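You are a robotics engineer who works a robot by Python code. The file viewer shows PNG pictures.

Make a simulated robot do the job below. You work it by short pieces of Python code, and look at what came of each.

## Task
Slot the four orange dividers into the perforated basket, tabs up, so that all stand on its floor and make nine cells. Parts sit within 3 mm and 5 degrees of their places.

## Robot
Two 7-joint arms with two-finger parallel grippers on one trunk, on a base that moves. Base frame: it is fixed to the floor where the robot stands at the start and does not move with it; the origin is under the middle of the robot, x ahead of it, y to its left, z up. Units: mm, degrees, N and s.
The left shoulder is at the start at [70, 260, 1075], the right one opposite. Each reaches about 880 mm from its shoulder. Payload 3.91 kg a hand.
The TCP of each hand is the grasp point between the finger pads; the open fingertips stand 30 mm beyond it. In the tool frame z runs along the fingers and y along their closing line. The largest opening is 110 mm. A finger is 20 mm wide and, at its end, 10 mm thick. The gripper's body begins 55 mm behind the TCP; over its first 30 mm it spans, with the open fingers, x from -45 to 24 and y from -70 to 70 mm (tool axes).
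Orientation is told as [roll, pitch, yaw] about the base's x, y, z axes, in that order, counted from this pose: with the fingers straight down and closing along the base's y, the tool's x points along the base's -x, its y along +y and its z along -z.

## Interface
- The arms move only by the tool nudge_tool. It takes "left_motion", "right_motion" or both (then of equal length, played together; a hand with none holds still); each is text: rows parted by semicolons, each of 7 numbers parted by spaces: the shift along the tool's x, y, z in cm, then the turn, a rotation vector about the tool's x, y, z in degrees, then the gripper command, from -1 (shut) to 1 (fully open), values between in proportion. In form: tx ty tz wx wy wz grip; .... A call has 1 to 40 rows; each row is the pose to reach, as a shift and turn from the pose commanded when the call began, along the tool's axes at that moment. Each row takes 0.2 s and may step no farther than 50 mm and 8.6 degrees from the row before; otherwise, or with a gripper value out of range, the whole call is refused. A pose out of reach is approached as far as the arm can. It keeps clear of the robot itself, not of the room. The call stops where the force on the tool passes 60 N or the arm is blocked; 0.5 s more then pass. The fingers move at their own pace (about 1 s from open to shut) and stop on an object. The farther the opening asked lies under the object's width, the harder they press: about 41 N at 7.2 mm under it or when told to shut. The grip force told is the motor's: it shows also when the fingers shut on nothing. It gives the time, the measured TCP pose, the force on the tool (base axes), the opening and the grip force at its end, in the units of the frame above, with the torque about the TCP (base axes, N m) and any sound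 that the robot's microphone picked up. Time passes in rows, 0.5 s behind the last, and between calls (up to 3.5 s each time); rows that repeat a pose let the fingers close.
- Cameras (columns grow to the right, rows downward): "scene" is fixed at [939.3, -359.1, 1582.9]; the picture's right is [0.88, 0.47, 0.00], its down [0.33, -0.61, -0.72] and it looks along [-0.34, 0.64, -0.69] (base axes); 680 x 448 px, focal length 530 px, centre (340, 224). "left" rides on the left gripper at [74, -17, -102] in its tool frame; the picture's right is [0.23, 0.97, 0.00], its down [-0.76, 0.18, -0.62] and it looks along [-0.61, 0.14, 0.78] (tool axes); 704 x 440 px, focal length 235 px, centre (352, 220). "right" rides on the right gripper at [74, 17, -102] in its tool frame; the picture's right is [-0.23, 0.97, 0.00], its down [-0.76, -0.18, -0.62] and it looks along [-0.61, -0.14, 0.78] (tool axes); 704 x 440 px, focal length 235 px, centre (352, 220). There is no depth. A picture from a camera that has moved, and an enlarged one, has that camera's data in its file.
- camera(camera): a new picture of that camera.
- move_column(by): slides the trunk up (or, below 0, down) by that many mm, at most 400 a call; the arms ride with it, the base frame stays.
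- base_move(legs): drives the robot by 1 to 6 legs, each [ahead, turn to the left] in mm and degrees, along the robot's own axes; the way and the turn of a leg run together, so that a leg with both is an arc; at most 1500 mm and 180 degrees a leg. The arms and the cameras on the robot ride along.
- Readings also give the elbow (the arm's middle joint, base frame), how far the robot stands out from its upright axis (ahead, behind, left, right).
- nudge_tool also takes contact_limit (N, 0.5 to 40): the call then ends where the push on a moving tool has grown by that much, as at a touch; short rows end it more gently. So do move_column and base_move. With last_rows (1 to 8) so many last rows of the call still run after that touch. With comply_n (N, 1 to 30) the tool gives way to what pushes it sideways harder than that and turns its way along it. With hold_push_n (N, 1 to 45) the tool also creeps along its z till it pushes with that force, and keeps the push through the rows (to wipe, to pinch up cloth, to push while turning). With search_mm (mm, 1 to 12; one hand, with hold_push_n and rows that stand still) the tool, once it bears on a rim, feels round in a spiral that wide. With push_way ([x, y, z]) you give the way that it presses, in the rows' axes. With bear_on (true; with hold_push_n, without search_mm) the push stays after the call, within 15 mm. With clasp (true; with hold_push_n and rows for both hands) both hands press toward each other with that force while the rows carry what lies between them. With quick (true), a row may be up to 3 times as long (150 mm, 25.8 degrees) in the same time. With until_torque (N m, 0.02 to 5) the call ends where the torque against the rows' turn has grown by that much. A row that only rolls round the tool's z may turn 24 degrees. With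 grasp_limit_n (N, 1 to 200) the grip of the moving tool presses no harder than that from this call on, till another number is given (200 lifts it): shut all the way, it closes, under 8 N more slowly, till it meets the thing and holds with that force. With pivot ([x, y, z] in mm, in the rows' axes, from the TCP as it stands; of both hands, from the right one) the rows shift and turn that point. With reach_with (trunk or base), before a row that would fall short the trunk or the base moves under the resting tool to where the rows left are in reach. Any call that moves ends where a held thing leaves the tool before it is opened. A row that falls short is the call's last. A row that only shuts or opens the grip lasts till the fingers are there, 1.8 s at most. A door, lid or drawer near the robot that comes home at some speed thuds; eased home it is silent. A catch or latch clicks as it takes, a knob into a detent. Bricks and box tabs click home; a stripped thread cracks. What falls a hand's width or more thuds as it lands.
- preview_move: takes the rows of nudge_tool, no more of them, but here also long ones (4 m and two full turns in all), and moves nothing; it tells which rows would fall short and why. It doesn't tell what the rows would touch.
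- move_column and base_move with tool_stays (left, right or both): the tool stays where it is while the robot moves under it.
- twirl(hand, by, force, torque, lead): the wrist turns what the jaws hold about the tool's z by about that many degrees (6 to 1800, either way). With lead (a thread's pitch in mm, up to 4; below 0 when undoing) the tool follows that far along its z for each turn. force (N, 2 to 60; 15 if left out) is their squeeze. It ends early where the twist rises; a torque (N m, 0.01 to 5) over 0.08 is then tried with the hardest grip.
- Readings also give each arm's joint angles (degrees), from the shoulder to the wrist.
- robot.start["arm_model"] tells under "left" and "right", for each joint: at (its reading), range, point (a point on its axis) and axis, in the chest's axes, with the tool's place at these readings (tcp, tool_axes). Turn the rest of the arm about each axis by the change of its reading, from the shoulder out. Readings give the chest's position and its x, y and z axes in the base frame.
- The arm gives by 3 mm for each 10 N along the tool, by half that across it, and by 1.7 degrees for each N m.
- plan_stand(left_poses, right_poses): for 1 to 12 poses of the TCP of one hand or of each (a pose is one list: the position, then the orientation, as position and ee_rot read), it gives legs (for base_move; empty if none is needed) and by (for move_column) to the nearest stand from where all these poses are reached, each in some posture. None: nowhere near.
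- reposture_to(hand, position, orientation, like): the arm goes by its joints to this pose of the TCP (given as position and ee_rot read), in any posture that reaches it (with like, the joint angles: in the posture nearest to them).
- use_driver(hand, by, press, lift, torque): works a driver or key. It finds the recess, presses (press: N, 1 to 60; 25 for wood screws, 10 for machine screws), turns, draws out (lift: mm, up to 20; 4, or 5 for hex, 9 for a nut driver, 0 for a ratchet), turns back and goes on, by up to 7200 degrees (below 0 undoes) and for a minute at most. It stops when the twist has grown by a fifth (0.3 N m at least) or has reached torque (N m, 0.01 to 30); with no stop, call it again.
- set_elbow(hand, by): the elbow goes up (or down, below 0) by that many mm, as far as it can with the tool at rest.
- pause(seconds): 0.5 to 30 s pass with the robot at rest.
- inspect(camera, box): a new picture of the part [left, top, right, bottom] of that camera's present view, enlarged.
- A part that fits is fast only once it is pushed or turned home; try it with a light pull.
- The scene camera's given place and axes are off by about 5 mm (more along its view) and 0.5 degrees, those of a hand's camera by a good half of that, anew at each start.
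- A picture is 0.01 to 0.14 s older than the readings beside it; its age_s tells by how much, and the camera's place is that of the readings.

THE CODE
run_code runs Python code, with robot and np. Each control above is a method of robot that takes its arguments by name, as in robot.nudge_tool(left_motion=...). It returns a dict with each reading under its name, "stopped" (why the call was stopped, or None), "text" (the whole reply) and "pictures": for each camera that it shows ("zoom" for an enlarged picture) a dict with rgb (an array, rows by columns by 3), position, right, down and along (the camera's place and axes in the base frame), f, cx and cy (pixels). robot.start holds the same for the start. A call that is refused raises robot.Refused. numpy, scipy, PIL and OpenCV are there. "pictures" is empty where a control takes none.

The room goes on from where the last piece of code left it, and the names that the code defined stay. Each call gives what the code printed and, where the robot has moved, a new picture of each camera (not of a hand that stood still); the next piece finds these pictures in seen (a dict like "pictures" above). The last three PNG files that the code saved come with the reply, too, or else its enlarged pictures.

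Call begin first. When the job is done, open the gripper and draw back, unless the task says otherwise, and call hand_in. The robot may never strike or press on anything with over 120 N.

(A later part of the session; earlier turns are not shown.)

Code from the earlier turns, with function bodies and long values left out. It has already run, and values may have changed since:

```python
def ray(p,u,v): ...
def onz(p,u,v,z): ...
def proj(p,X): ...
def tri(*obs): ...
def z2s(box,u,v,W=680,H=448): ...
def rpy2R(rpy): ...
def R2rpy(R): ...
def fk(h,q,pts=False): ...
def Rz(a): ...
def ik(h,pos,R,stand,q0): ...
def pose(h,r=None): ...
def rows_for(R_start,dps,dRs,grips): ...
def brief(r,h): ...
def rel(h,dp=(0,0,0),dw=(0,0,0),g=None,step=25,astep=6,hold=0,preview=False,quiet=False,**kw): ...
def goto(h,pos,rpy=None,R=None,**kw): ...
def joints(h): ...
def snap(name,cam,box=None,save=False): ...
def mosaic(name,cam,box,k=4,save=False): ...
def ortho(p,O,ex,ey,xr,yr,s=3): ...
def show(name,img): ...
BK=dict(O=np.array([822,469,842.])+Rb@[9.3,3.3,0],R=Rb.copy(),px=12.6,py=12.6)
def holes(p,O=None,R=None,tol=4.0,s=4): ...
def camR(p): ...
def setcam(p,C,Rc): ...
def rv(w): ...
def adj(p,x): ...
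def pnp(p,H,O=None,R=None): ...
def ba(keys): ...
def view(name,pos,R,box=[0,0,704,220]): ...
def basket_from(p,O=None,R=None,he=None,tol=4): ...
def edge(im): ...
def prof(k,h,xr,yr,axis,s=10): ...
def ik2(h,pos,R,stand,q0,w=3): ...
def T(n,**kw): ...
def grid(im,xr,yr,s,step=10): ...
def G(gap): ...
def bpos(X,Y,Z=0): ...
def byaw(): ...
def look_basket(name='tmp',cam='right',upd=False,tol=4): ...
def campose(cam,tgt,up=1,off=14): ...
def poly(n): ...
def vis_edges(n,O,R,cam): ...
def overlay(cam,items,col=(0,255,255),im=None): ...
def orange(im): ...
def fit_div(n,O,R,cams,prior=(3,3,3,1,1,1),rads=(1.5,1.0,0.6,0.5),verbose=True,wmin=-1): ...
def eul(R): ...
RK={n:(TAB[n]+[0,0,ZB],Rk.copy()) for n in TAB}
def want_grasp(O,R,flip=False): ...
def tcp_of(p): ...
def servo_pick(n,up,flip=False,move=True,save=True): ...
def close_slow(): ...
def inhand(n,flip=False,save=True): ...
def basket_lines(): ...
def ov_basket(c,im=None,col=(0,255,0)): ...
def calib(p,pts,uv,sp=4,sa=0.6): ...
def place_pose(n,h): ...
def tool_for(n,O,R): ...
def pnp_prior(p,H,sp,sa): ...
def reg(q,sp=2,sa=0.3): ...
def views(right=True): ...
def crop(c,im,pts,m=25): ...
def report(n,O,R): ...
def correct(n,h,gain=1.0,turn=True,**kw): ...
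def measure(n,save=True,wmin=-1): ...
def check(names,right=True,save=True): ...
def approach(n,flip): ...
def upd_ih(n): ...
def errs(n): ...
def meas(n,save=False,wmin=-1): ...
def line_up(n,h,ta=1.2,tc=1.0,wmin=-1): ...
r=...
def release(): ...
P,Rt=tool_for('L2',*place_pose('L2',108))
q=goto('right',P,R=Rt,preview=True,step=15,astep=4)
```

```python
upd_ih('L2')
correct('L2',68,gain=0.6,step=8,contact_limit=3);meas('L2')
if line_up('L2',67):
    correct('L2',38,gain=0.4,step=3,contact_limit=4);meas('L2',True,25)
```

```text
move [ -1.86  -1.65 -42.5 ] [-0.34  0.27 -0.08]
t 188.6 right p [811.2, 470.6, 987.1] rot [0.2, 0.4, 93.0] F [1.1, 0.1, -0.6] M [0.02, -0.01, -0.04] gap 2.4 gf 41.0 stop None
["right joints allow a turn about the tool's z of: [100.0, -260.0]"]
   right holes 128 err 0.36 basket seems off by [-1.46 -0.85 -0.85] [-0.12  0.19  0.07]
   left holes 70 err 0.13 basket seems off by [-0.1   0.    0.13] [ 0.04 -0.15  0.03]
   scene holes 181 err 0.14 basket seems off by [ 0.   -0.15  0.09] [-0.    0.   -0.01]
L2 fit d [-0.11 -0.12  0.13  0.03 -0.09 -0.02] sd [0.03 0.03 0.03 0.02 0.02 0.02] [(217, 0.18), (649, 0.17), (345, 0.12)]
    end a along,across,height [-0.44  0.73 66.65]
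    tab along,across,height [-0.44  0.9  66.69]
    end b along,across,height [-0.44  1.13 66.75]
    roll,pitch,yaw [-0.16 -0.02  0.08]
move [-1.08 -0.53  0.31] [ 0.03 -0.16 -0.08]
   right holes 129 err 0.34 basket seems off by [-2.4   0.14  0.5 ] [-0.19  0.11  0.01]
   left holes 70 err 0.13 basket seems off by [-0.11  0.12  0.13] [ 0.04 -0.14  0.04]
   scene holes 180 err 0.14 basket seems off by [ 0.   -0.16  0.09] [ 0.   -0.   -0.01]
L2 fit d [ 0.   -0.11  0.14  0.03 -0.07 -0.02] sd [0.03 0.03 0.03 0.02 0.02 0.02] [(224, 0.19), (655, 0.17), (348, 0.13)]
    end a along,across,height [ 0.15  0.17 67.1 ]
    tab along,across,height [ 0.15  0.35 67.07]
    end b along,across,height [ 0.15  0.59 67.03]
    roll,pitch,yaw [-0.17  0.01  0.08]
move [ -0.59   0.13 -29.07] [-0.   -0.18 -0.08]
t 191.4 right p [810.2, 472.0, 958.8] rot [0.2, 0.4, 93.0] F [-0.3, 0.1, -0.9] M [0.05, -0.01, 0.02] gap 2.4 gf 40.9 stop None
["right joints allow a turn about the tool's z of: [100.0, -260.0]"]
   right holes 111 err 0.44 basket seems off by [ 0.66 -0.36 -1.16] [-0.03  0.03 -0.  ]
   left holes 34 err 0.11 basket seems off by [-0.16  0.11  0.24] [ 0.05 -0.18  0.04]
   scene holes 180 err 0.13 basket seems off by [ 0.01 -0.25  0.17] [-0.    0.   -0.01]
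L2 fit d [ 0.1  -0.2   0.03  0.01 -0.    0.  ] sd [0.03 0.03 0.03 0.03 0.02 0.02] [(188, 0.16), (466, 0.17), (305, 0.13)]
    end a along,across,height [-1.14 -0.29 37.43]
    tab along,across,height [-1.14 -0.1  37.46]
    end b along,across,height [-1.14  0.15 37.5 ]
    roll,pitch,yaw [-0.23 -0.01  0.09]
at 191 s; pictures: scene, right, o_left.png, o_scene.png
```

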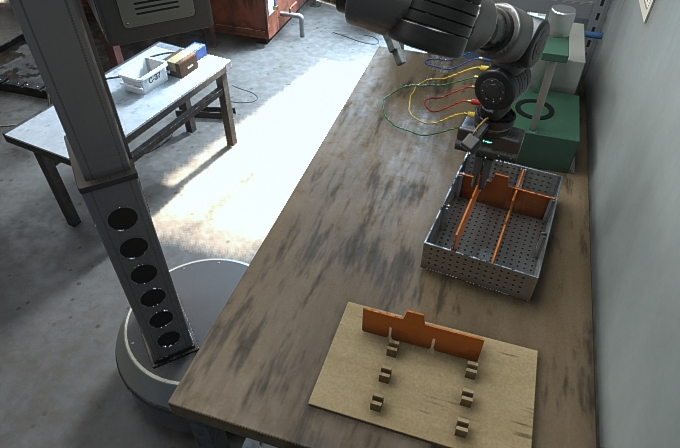

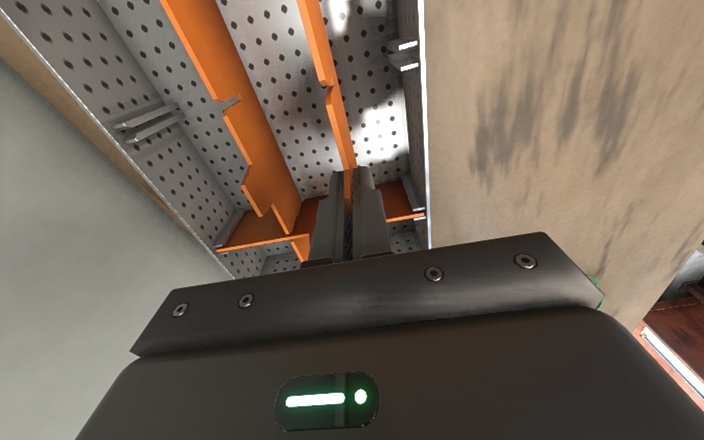

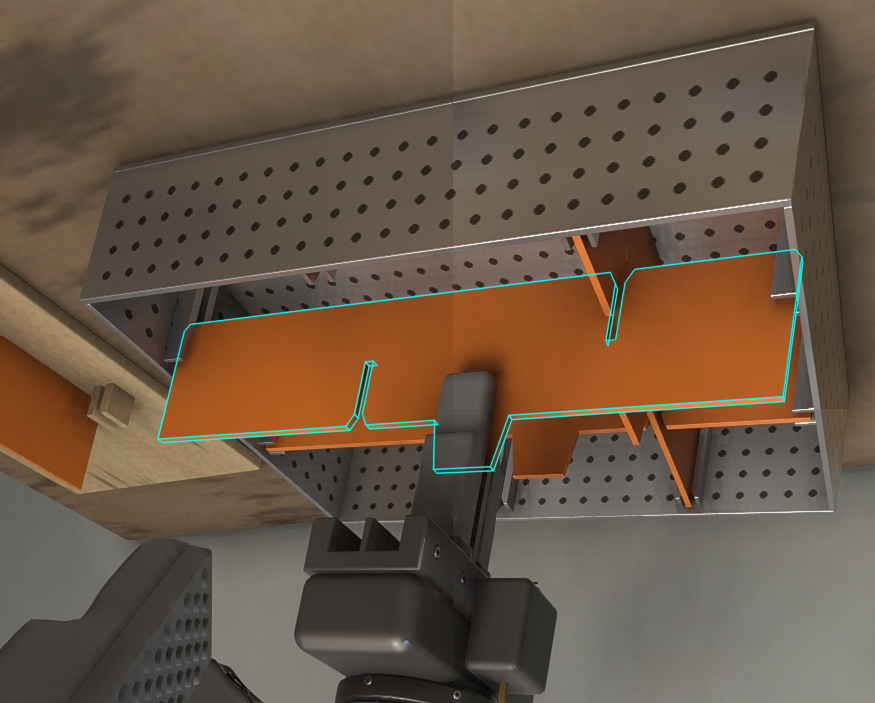

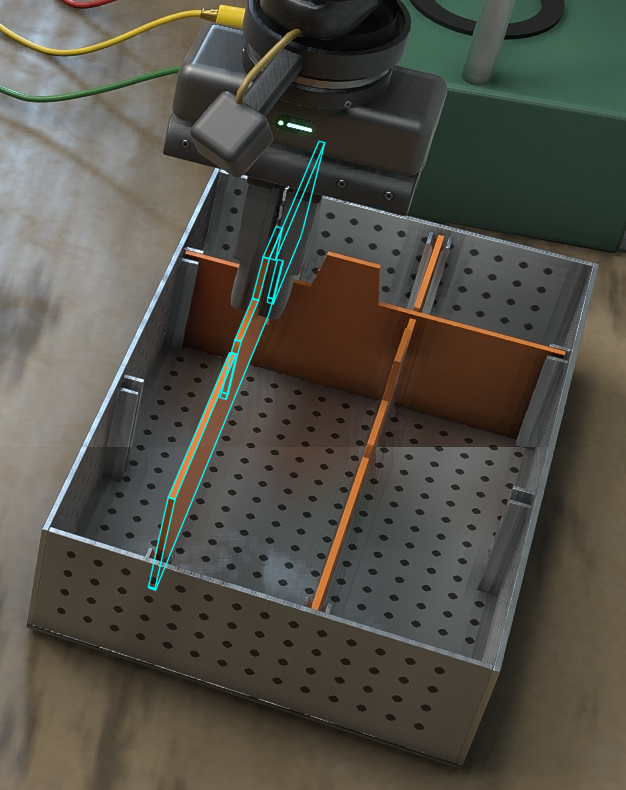

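```python
correct('L2',35,gain=0.6,step=2,contact_limit=4,quiet=True);meas('L2',False,25)
r=correct('L2',18,gain=0.4,step=2.5,contact_limit=5);meas('L2',False,25)
if not r['stopped']:
    r=correct('L2',3,gain=0.4,step=2.5,contact_limit=5)
    if not r['stopped']: r=rel('right',[0,0,-7],step=1,contact_limit=4)
    meas('L2',True,25)
```

```text
move [-0.13 -1.17 -2.46] [ 0.02 -0.23 -0.09]
   right holes 112 err 0.44 basket seems off by [-0.52 -0.46  0.47] [-0.13  0.07  0.06]
   left holes 16 err 0.09 basket seems off by [-0.12  0.08  0.09] [ 0.01 -0.    0.  ]
   scene holes 180 err 0.13 basket seems off by [ 0.01 -0.21  0.14] [-0.   -0.   -0.01]
L2 fit d [ 0.17 -0.21 -0.22  0.01 -0.05  0.1 ] sd [0.03 0.03 0.03 0.03 0.02 0.02] [(195, 0.12), (461, 0.17), (298, 0.1)]
    end a along,across,height [-0.05  0.47 35.2 ]
    tab along,across,height [-0.06  0.19 34.7 ]
    end b along,across,height [-0.06 -0.19 34.03]
    roll,pitch,yaw [ 0.15  0.23 -0.13]
move [ -0.01   0.25 -16.7 ] [-0.24  0.13  0.13]
t 194.1 right p [809.9, 469.5, 939.6] rot [-0.4, 0.4, 92.8] F [1.1, -0.4, -0.9] M [0.0, -0.01, 0.1] gap 2.4 gf 41.1 stop None
["right joints allow a turn about the tool's z of: [100.0, -260.0]"]
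Traceback (most recent call last):
  File "code39", line 3, in measure
    V=views();c=V[0];Rc=camR(c)@rv(HE[3:]).T
  File "code38", line 22, in views
    V.append(reg(setcam(mosaic('vl','left',[150,10,440,200],4),*CAL['left'])))
             ~~~^^^^^^^^^^^^^^^^^^^^^^^^^^^^^^^^^^^^^^^^^^^^^^^^^^^^^^^^^^^^^
  File "code38", line 14, in reg
    H=holes(q,tol=tol);q,e=pnp_prior(q0,H,sp,sa)
                           ~~~~~~~~~^^^^^^^^^^^^
  File "code38", line 5, in pnp_prior
    X=BK['O']+np.c_[H[:,0]*BK['px'],H[:,1]*BK['py'],0*H[:,0]]@BK['R'].T
                    ~^^^^^
IndexError: too many indices for array: array is 1-dimensional, but 2 were indexed
at 194 s; pictures: scene, right, 664_zoom.png, 665_zoom.png, 666_zoom.png
```

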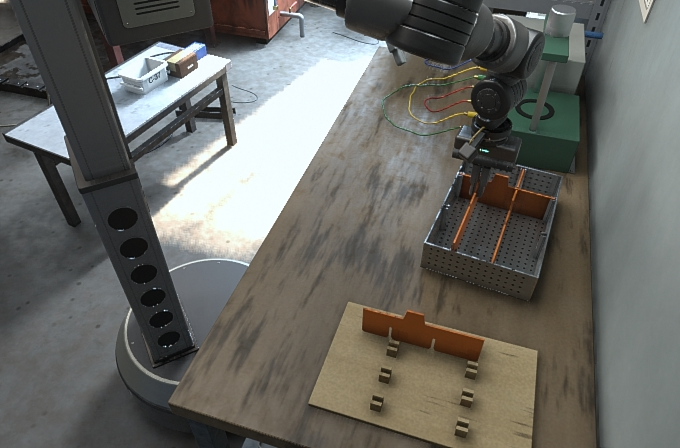

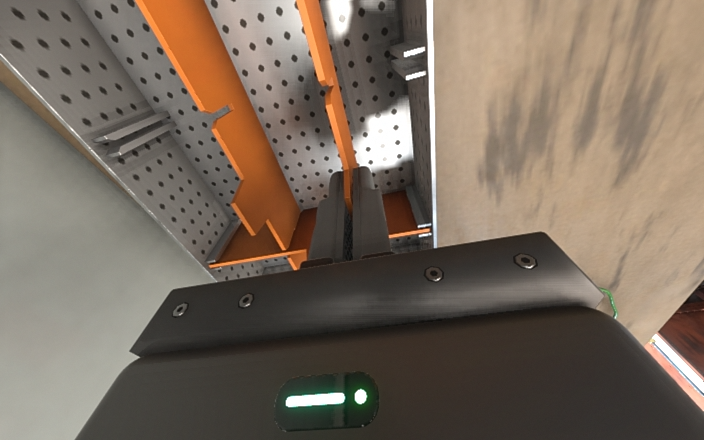

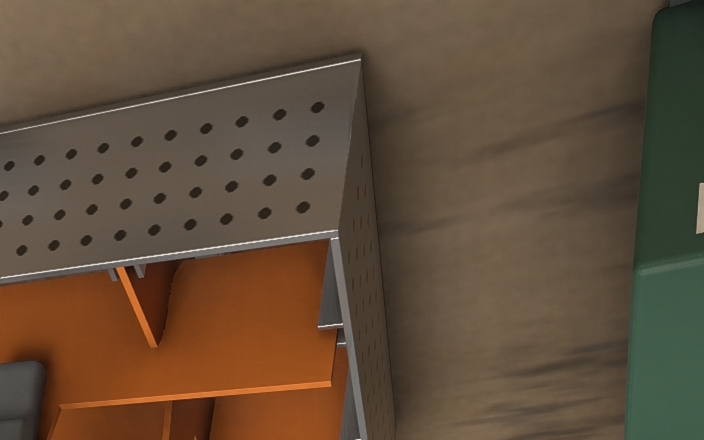

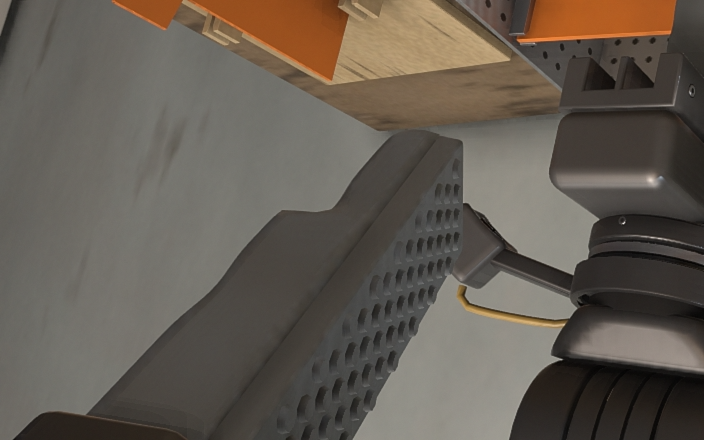

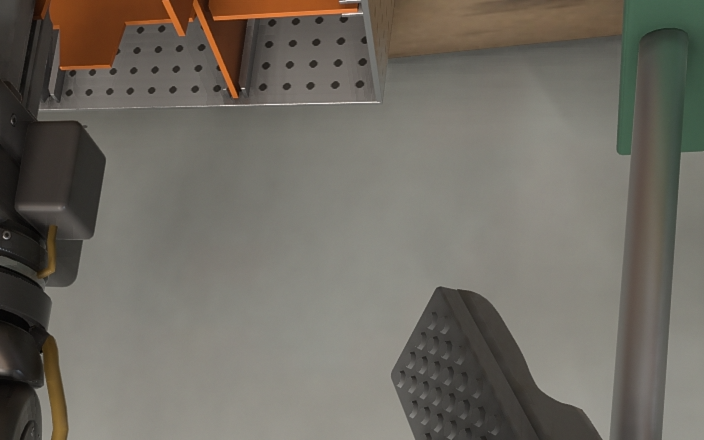

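```python
def reg(q,sp=2,sa=0.3):
    q0=q
    for tol in (4,1.5):
        H=holes(q,tol=tol)
        if len(H)<15:
            print('  ',q['cam'],'few holes; stored calibration');return q0
        q,e=pnp_prior(q0,H,sp,sa)
    dR=camR(q0)@camR(q).T;sh=q0['position']+dR@(BK['O']-q['position'])-BK['O']
    print('  ',q['cam'],'holes',len(H),'err %.2f'%e,'basket seems off by',sh,eul(dR))
    return q
meas('L2',False,25)
r=correct('L2',3,gain=0.4,step=2.5,contact_limit=5)
if not r['stopped']: r=rel('right',[0,0,-7],step=1,contact_limit=4)
meas('L2',True,25)
```

```text
right holes 111 err 0.44 basket seems off by [-1.39 -0.05 -0.22] [-0.11  0.04  0.  ]
   left few holes; stored calibration
   scene holes 174 err 0.16 basket seems off by [ 0.   -0.02 -0.03] [ 0.01  0.01 -0.01]
L2 fit d [ 0.22 -0.26 -0.32  0.01 -0.05  0.11] sd [0.03 0.03 0.03 0.03 0.02 0.02] [(192, 0.07), (442, 0.15), (270, 0.09)]
    end a along,across,height [ 1.12  0.04 18.74]
    tab along,across,height [ 1.12 -0.01 19.17]
    end b along,across,height [ 1.12 -0.08 19.74]
    roll,pitch,yaw [ 0.38 -0.2  -0.02]
move [  0.45   0.89 -16.17] [0.18 0.39 0.02]
t 196.0 right p [810.8, 468.6, 921.3] rot [-0.3, 0.4, 92.7] F [-0.8, -1.5, 0.1] M [0.05, 0.05, 0.08] gap 2.4 gf 41.3 stop None
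["right joints allow a turn about the tool's z of: [110.0, -260.0]"]
t 197.6 right p [811.4, 470.7, 920.9] rot [-0.3, 0.2, 92.9] F [-0.6, -0.6, 0.3] M [0.06, -0.01, 0.07] gap 2.4 gf 40.7 stop stopped in row 5 (right hand): the force on the tool changed by as much as was asked; the commanded pose now lies on the row's line, as far along as the tool got
["right joints allow a turn about the tool's z of: [110.0, -260.0]", "stopped in row 5 (right hand): the force on the tool changed by as much as was asked; the commanded pose now lies on the row's line, as far along as the tool got"]
   right holes 98 err 0.50 basket seems off by [-0.94 -0.24 -0.29] [-0.02  0.19 -0.  ]
   left few holes; stored calibration
   scene holes 179 err 0.15 basket seems off by [-0.01  0.1  -0.14] [ 0.02  0.01 -0.01]
L2 fit d [-0.04 -0.19 -0.26  0.01 -0.08  0.02] sd [0.04 0.03 0.03 0.03 0.02 0.02] [(190, 0.11), (400, 0.16), (243, 0.09)]
    end a along,across,height [-1.14  0.73  0.04]
    tab along,across,height [-1.14  0.44  0.06]
    end b along,across,height [-1.14  0.07  0.08]
    roll,pitch,yaw [ 0.24 -0.01 -0.13]
at 198 s; pictures: scene, right, o_left.png, o_scene.png
```

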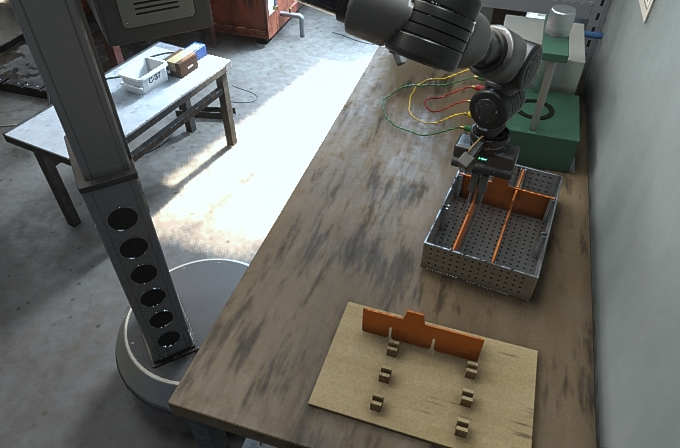

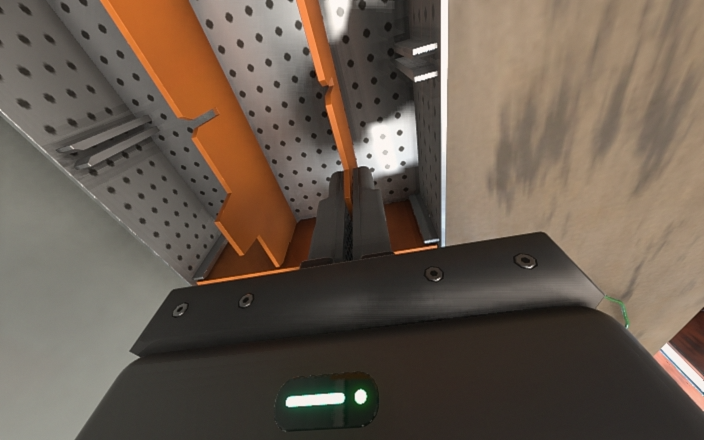

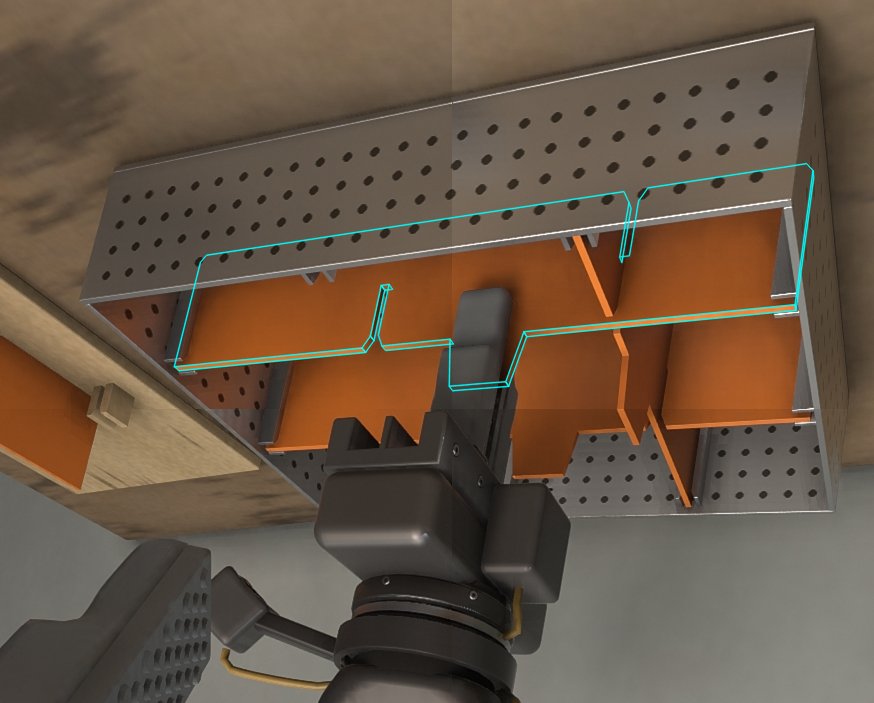

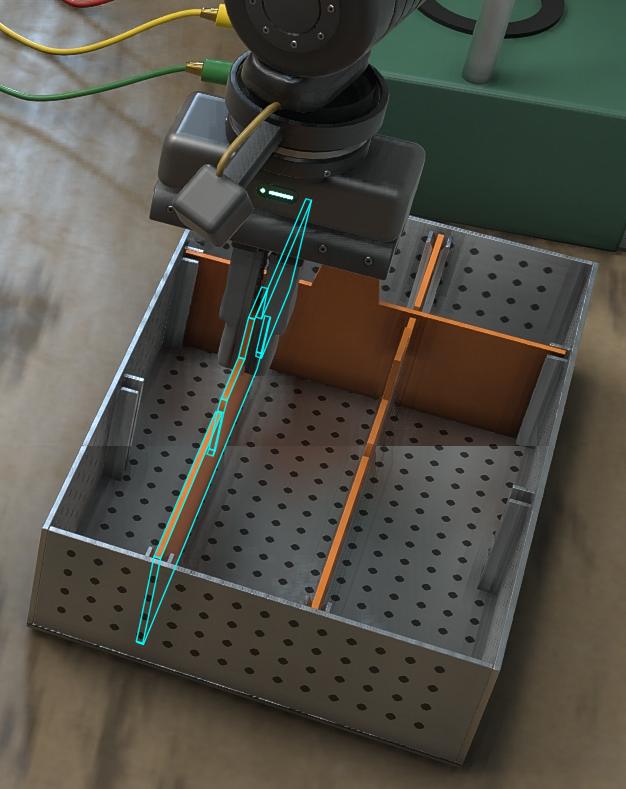

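```python
rel('right',BK['R']@[0,-0.8,0.2],quiet=True)
release()
V=check(['L1','S2','L2'])
goto('right',[820,280,1035],[0,0,-200],quiet=True,g=G(26))
goto('right',RK['S1'][0]*[1,1,0]+[0,0,1005],[0,0,-170.5]);joints('right')
print(approach('S1',False))
```

```text
t 201.4 right p [811.0, 471.7, 965.4] rot [-0.2, 0.4, 92.8] F [0.7, 0.3, -0.1] M [0.02, 0.0, -0.02] gap 20.3 gf 0.1 stop None
["right joints allow a turn about the tool's z of: [100.0, -260.0]"]
   right holes 164 err 0.30 basket seems off by [-0.25 -0.7  -0.99] [-0.13  0.16 -0.  ]
   left few holes; stored calibration
   scene holes 179 err 0.15 basket seems off by [-0.01  0.08 -0.12] [ 0.02  0.01 -0.01]
L1 fit d [-0.   -0.02 -0.05 -0.04 -0.02 -0.01] sd [0.03 0.02 0.03 0.08 0.02 0.01] [(372, 0.1), (476, 0.2), (507, 0.15)]
    end a along,across,height [0.08 0.39 0.05]
    tab along,across,height [0.08 0.03 0.05]
    end b along,across,height [ 0.08 -0.24  0.06]
    roll,pitch,yaw [-0.06 -0.   -0.12]
S2 fit d [-0.14  0.45 -0.11 -0.13  0.02  0.25] sd [0.03 0.02 0.03 0.1  0.03 0.02] [(205, 0.09), (321, 0.09), (334, 0.16)]
    end a along,across,height [-0.12  0.01 -0.09]
    tab along,across,height [-0.12  0.21 -0.13]
    end b along,across,height [-0.12  0.36 -0.16]
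    roll,pitch,yaw [-0.02  0.02  0.11]
L2 fit d [ 0.71  0.29  0.08  0.18  0.01 -0.12] sd [0.04 0.02 0.02 0.08 0.02 0.01] [(272, 0.08), (442, 0.16), (421, 0.13)]
    end a along,across,height [0.7  0.77 0.1 ]
    tab along,across,height [0.7  0.51 0.08]
    end b along,across,height [0.7  0.18 0.05]
    roll,pitch,yaw [ 0.18  0.01 -0.12]
t 207.6 right p [815.8, 132.1, 1006.5] rot [0.3, -0.1, -170.7] F [0.1, -0.8, -0.7] M [-0.02, 0.01, -0.01] gap 26.3 gf 0.1 stop None
["right joints allow a turn about the tool's z of: [220.0, -120.0]"]
[88.6, 101.1, -110.2, 95.0, -68.7, -1.7, -50.2] [654.6, -11.0, 1362.1]
S1 fit d [-0.83  0.02 -0.32  0.32  0.14 -0.1 ] sd [0.22 0.05 0.57 0.04 0.15 0.02] [(468, 0.1)]
to go [  0.36  -2.43 -40.56] turn [0.54 0.   0.29]
t 209.7 right p [816.3, 128.9, 965.0] rot [-0.2, -0.2, -170.2] F [0.0, -0.3, 0.4] M [-0.01, -0.01, -0.03] gap 26.3 gf 0.0 stop None
["right joints allow a turn about the tool's z of: [220.0, -120.0]"]
S1 fit d [-1.02  0.99 -0.56  0.3   0.   -0.02] sd [0.22 0.06 0.46 0.04 0.1  0.03] [(395, 0.1)]
to go [ -0.22   0.68 -41.25] turn [ 0.08 -0.3  -0.21]
t 211.8 right p [816.0, 129.4, 922.3] rot [-0.3, 0.1, -170.8] F [0.2, 0.6, -0.4] M [-0.02, 0.04, 0.0] gap 26.3 gf 0.1 stop None
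["right joints allow a turn about the tool's z of: [220.0, -120.0]"]
S1 fit d [-1.2   0.29 -0.74  0.06 -0.01 -0.21] sd [0.26 0.09 0.51 0.05 0.15 0.04] [(284, 0.12)]
to go [0.83 0.19 1.1 ] turn [-0.24 -0.03  0.18]
True
at 212 s; pictures: scene, right, o.png
```

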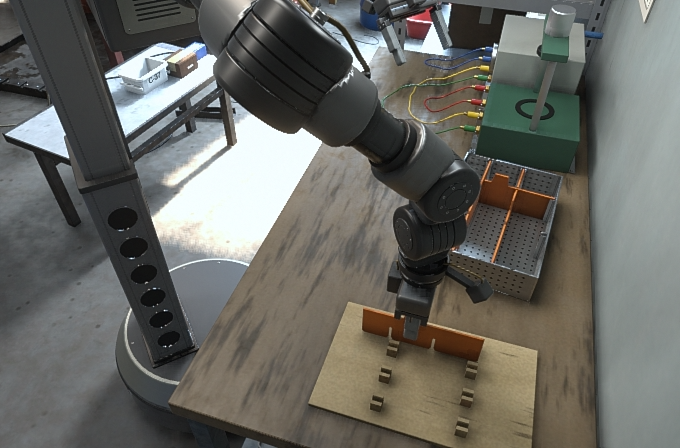

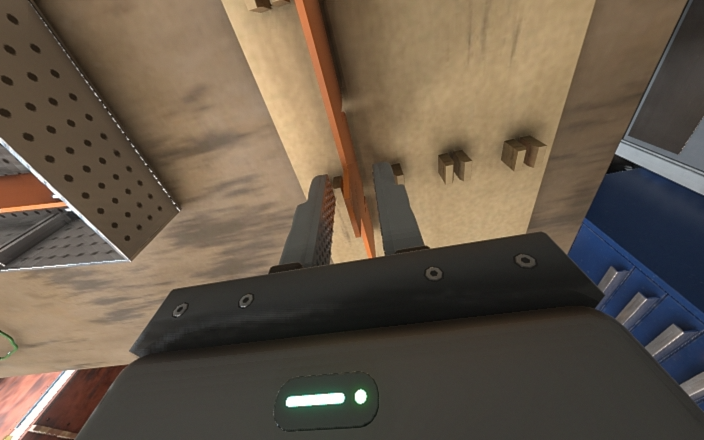

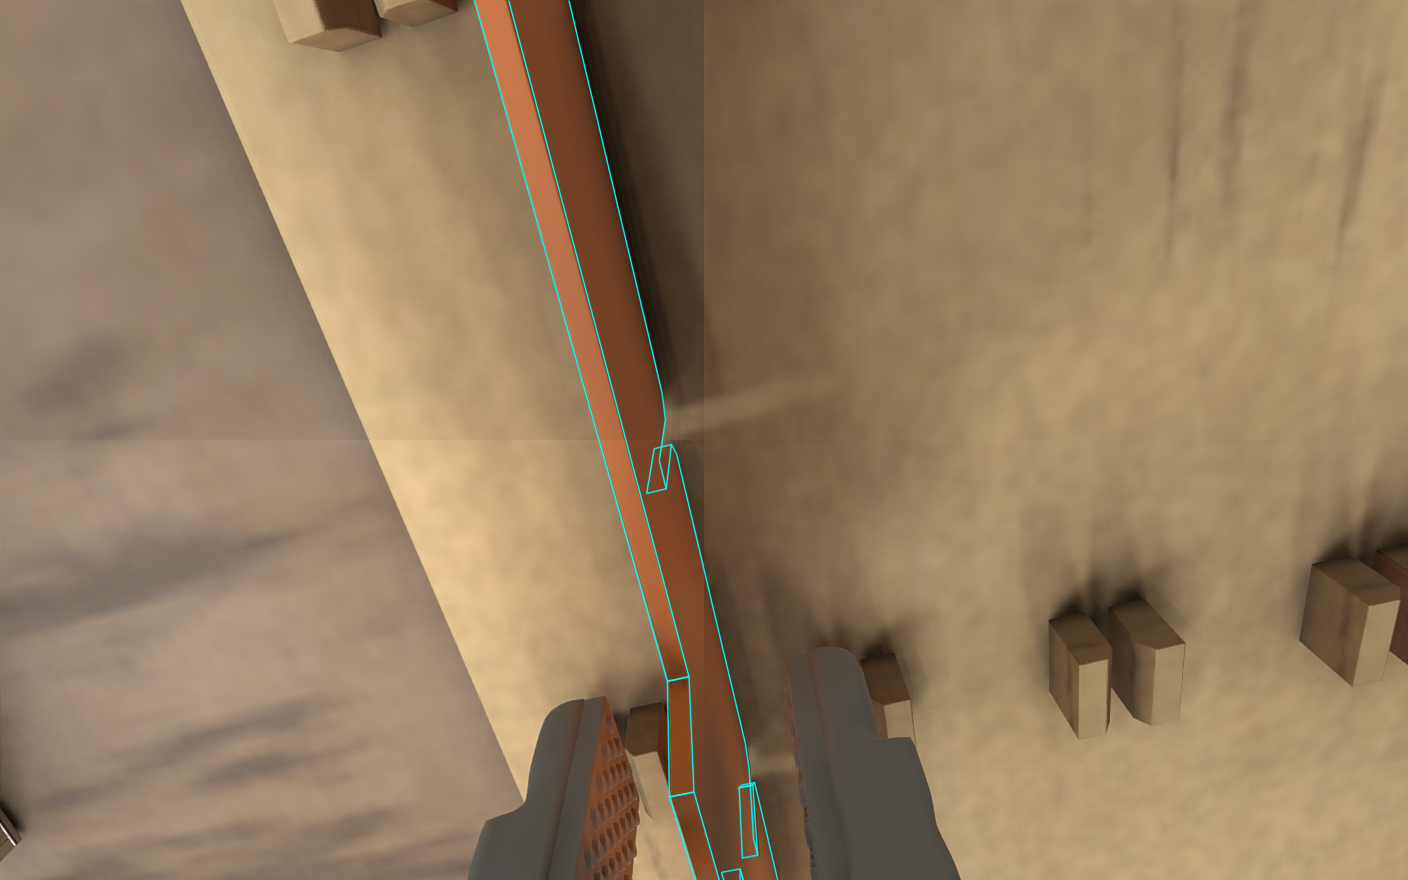

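```python
close_slow()
rel('right',[0,0,12],step=4,contact_limit=6,quiet=True)
rel('right',[0,0,100],step=15)
inhand('S1',False,save=False)
P,Rt=tool_for('S1',*place_pose('S1',105));print(P,R2rpy(Rt))
q=goto('right',P,R=Rt,preview=True,step=15,astep=4)
if 'short' not in q['text']:
    goto('right',P,R=Rt,step=15,astep=4);joints('right')
    measure('S1')
```

```text
t 213.6 right p [816.1, 129.7, 922.6] rot [-0.6, 0.0, -170.8] F [-0.4, 0.1, -0.6] M [-0.01, 0.04, 0.02] gap 2.3 gf 41.1 stop None
["right joints allow a turn about the tool's z of: [220.0, -120.0]"]
t 216.5 right p [817.8, 129.1, 1036.3] rot [-0.6, 0.0, -170.8] F [0.3, 0.0, -0.2] M [0.02, 0.0, 0.02] gap 2.3 gf 40.4 stop None
["right joints allow a turn about the tool's z of: [220.0, -120.0]"]
S1 fit d [ 0.49  0.15 -0.16 -0.08 -0.31  0.1 ] sd [0.41 0.13 0.79 0.05 0.31 0.07] [(182, 0.06)]
[ 848.43  417.78 1026.47] [  -0.08   -0.31 -176.98]
every row is in reach
t 221.1 right p [845.3, 417.3, 1024.2] rot [0.4, -0.1, -176.6] F [0.3, -0.4, -0.5] M [-0.01, -0.01, -0.02] gap 2.3 gf 41.5 stop None
["right joints allow a turn about the tool's z of: [190.0, -160.0]"]
[87.0, 63.0, -103.8, 80.1, -74.0, 1.4, -20.3] [746.3, 218.8, 1358.5]
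   right holes 149 err 0.33 basket seems off by [-1.08 -0.57  0.38] [-0.    0.04 -0.05]
   left few holes; stored calibration
   scene holes 179 err 0.15 basket seems off by [-0.01  0.15 -0.19] [ 0.02  0.01 -0.  ]
from the hand camera alone:
    end a along,across,height [ -3.33  -0.34 102.87]
    tab along,across,height [ -3.33   0.14 103.03]
    end b along,across,height [ -3.33   0.78 103.23]
    roll,pitch,yaw [-0.52 -0.11  0.34]
S1 fit d [ 0.86 -0.36  1.69 -0.01  0.33  0.05] sd [0.03 0.02 0.02 0.02 0.02 0.02] [(138, 0.07), (534, 0.17), (518, 0.18)]
three views:
    end a along,across,height [ -2.87  -0.76 105.03]
    tab along,across,height [ -2.87  -0.21 104.72]
    end b along,across,height [ -2.88   0.52 104.3 ]
    roll,pitch,yaw [-0.53  0.22  0.39]
at 221 s; pictures: scene, right, o_left.png, o_scene.png
```

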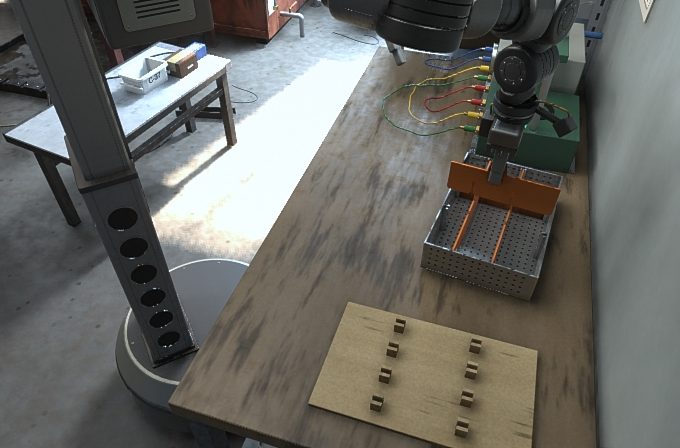

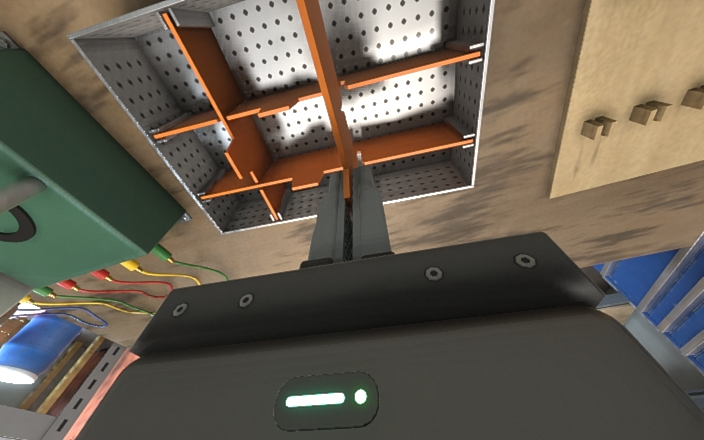

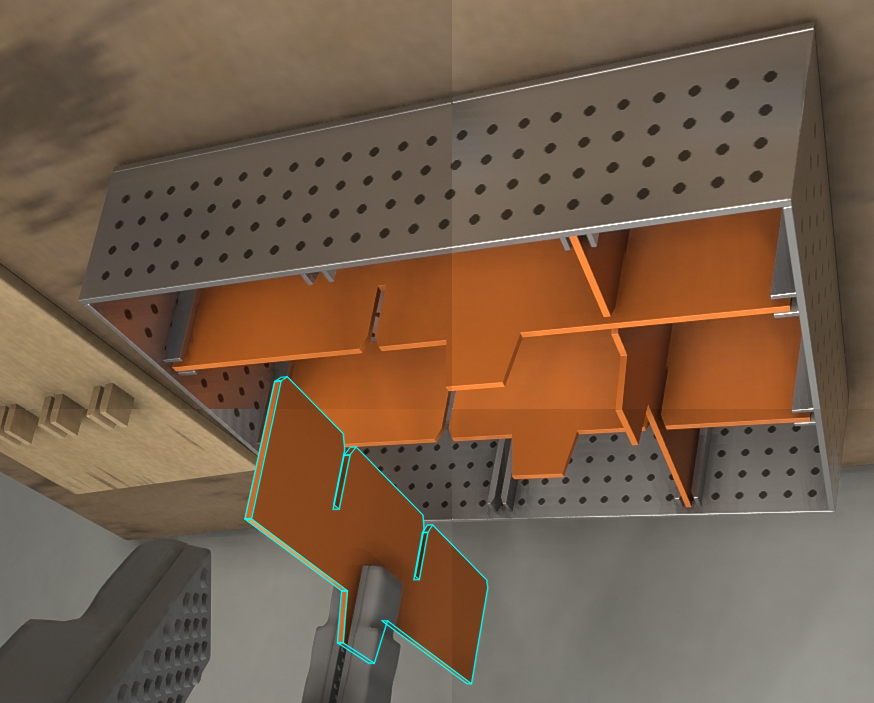

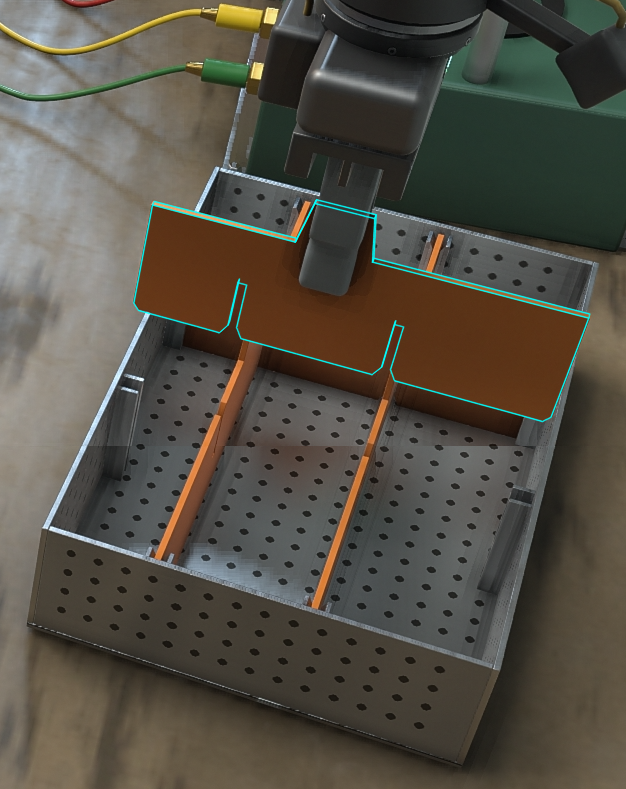

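```python
upd_ih('S1')
correct('S1',68,gain=0.6,step=8,contact_limit=3);meas('S1')
if line_up('S1',67):
    correct('S1',38,gain=0.4,step=3,contact_limit=4);meas('S1',True,25)
```

```text
move [  2.61  -0.33 -36.72] [ 0.54 -0.19 -0.39]
t 223.1 right p [847.8, 418.7, 987.4] rot [-0.2, 0.0, -177.2] F [1.3, -0.4, -0.4] M [-0.01, 0.05, 0.03] gap 2.3 gf 40.8 stop None
["right joints allow a turn about the tool's z of: [200.0, -160.0]"]
   right holes 127 err 0.36 basket seems off by [ 0.36 -0.54 -0.62] [-0.04 -0.12 -0.19]
   left few holes; stored calibration
   scene holes 153 err 0.16 basket seems off by [-0.01  0.12 -0.17] [-0.01  0.   -0.01]
S1 fit d [-0.28  0.06 -0.27  0.03 -0.11  0.03] sd [0.03 0.02 0.02 0.02 0.02 0.02] [(144, 0.07), (561, 0.17), (546, 0.22)]
    end a along,across,height [ 0.26  1.49 69.18]
    tab along,across,height [ 0.26  1.5  68.98]
    end b along,across,height [ 0.26  1.51 68.71]
    roll,pitch,yaw [0.15 0.14 0.01]
move [-0.38 -1.33 -1.98] [-0.14 -0.15 -0.01]
   right holes 126 err 0.35 basket seems off by [-1.25  0.01  0.22] [-0.04 -0.12 -0.09]
   left few holes; stored calibration
   scene holes 153 err 0.16 basket seems off by [-0.01  0.11 -0.17] [-0.02 -0.   -0.01]
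S1 fit d [-0.27  0.11 -0.28  0.04 -0.08  0.01] sd [0.03 0.02 0.02 0.02 0.02 0.02] [(149, 0.07), (559, 0.17), (548, 0.21)]
    end a along,across,height [-0.09  0.57 67.5 ]
    tab along,across,height [-0.09  0.45 67.3 ]
    end b along,across,height [-0.09  0.29 67.05]
    roll,pitch,yaw [ 0.19  0.14 -0.08]
move [ -0.08  -0.21 -29.31] [-0.19 -0.15  0.08]
t 226.2 right p [847.9, 416.2, 956.4] rot [0.2, 0.1, -177.1] F [-1.3, 0.1, 0.6] M [0.02, 0.01, 0.03] gap 2.3 gf 40.8 stop None
["right joints allow a turn about the tool's z of: [200.0, -160.0]"]
   right holes 124 err 0.40 basket seems off by [ 0.13 -0.26 -0.32] [-0.01 -0.18 -0.04]
   left few holes; stored calibration
   scene holes 113 err 0.18 basket seems off by [-0.01  0.19 -0.27] [-0.04 -0.01 -0.02]
S1 fit d [-0.17  0.08 -0.48 -0.   -0.18  0.01] sd [0.04 0.02 0.02 0.03 0.02 0.02] [(131, 0.06), (315, 0.1), (325, 0.14)]
    end a along,across,height [ 0.1  -0.39 37.07]
    tab along,across,height [ 0.1  -0.44 37.15]
    end b along,across,height [ 0.1  -0.51 37.26]
    roll,pitch,yaw [-0.28 -0.06 -0.04]
at 226 s; pictures: scene, right, o_left.png, o_scene.png
```

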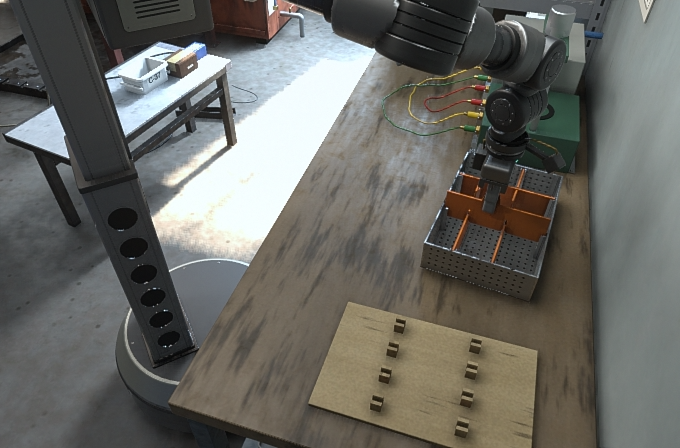

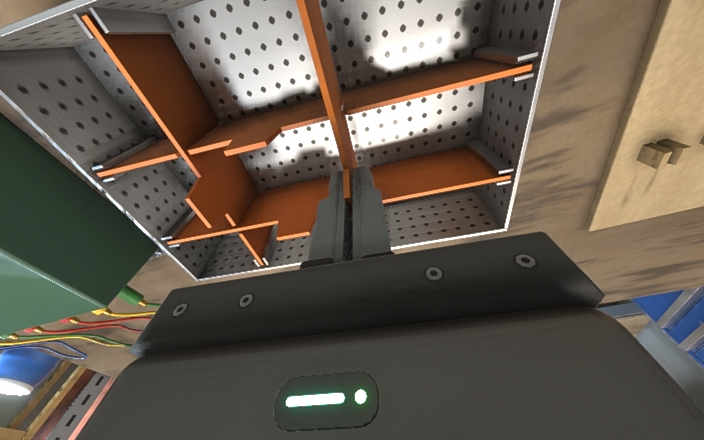

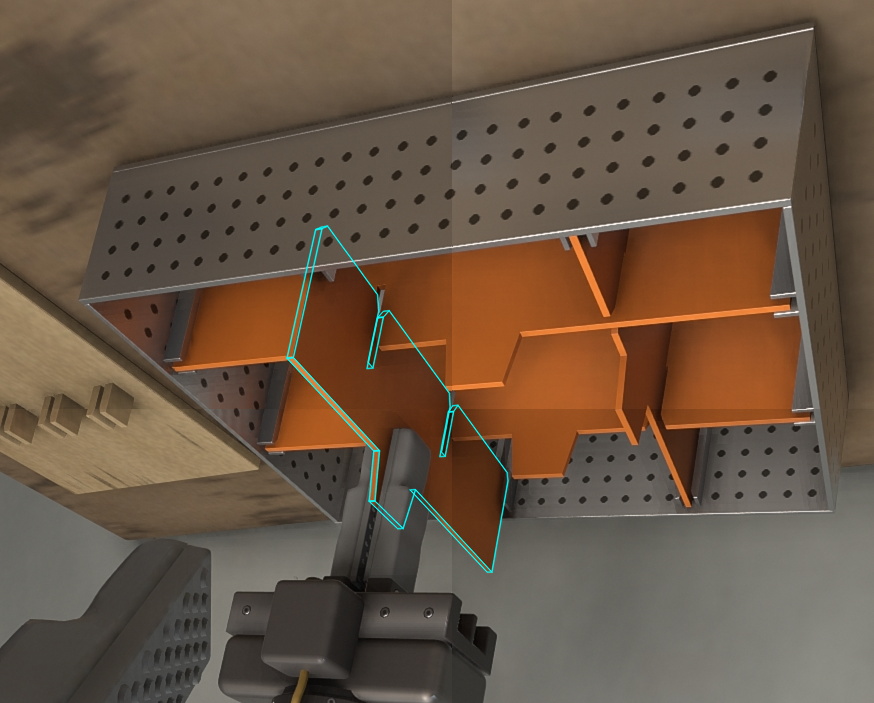

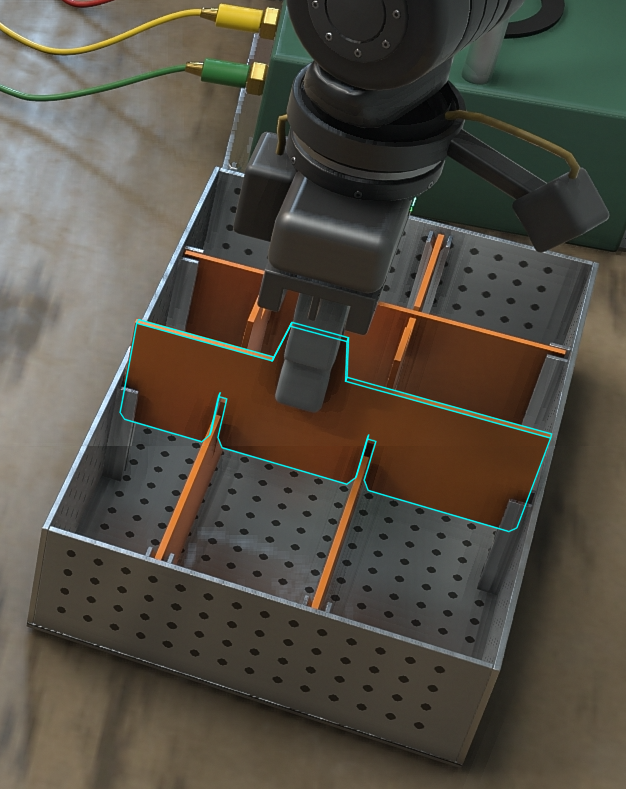

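```python
r=correct('S1',18,gain=0.4,step=2.5,contact_limit=5);meas('S1',bool(r['stopped']),25)
if not r['stopped']:
    r=correct('S1',3,gain=0.4,step=2.5,contact_limit=5)
    if not r['stopped']: r=rel('right',[0,0,-7],step=1,contact_limit=4)
    meas('S1',True,25)
```

```text
move [ -0.03   0.08 -19.15] [0.27 0.07 0.04]
t 228.1 right p [845.6, 417.5, 937.2] rot [0.3, 0.4, -177.1] F [2.6, 0.1, -0.3] M [0.0, -0.14, 0.04] gap 2.3 gf 40.3 stop None
["right joints allow a turn about the tool's z of: [210.0, -160.0]"]
   right holes 102 err 0.44 basket seems off by [-0.45  1.1  -1.94] [ 0.04 -0.12 -0.02]
   left few holes; stored calibration
   scene holes 98 err 0.17 basket seems off by [-0.03  0.03 -0.1 ] [-0.03  0.    0.01]
S1 fit d [-0.22  0.02 -0.48 -0.   -0.13  0.03] sd [0.05 0.02 0.03 0.03 0.02 0.02] [(129, 0.07), (281, 0.09), (292, 0.22)]
    end a along,across,height [-0.76 -0.44 18.54]
    tab along,across,height [-0.76 -0.49 19.02]
    end b along,across,height [-0.76 -0.56 19.67]
    roll,pitch,yaw [-0.37 -0.34 -0.04]
move [  1.2    0.07 -16.01] [0.35 0.36 0.04]
t 230.0 right p [847.0, 417.8, 920.8] rot [-0.2, -0.2, -177.1] F [0.6, 0.8, -0.6] M [-0.01, -0.04, 0.0] gap 2.3 gf 41.2 stop None
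["right joints allow a turn about the tool's z of: [210.0, -160.0]"]
t 231.8 right p [847.8, 416.3, 919.1] rot [-0.2, 0.0, -177.1] F [-0.5, 0.8, 0.7] M [-0.01, -0.1, 0.03] gap 2.3 gf 40.6 stop stopped in row 6 (right hand): the force on the tool changed by as much as was asked; the commanded pose now lies on the row's line, as far along as the tool got
["right joints allow a turn about the tool's z of: [210.0, -160.0]", "stopped in row 6 (right hand): the force on the tool changed by as much as was asked; the commanded pose now lies on the row's line, as far along as the tool got"]
   right holes 88 err 0.44 basket seems off by [-0.46 -0.7   0.2 ] [-0.04 -0.1  -0.07]
   left few holes; stored calibration
   scene holes 93 err 0.21 basket seems off by [-0.03  0.03 -0.06] [-0.01  0.    0.  ]
S1 fit d [ 0.18  0.11 -0.63  0.   -0.07 -0.01] sd [0.05 0.02 0.03 0.03 0.02 0.02] [(126, 0.07), (253, 0.1), (223, 0.12)]
    end a along,across,height [ 0.25 -0.24 -0.14]
    tab along,across,height [ 0.25 -0.3  -0.18]
    end b along,across,height [ 0.25 -0.38 -0.24]
    roll,pitch,yaw [ 0.1   0.03 -0.04]
at 232 s; pictures: scene, right, o_left.png, o_scene.png
```

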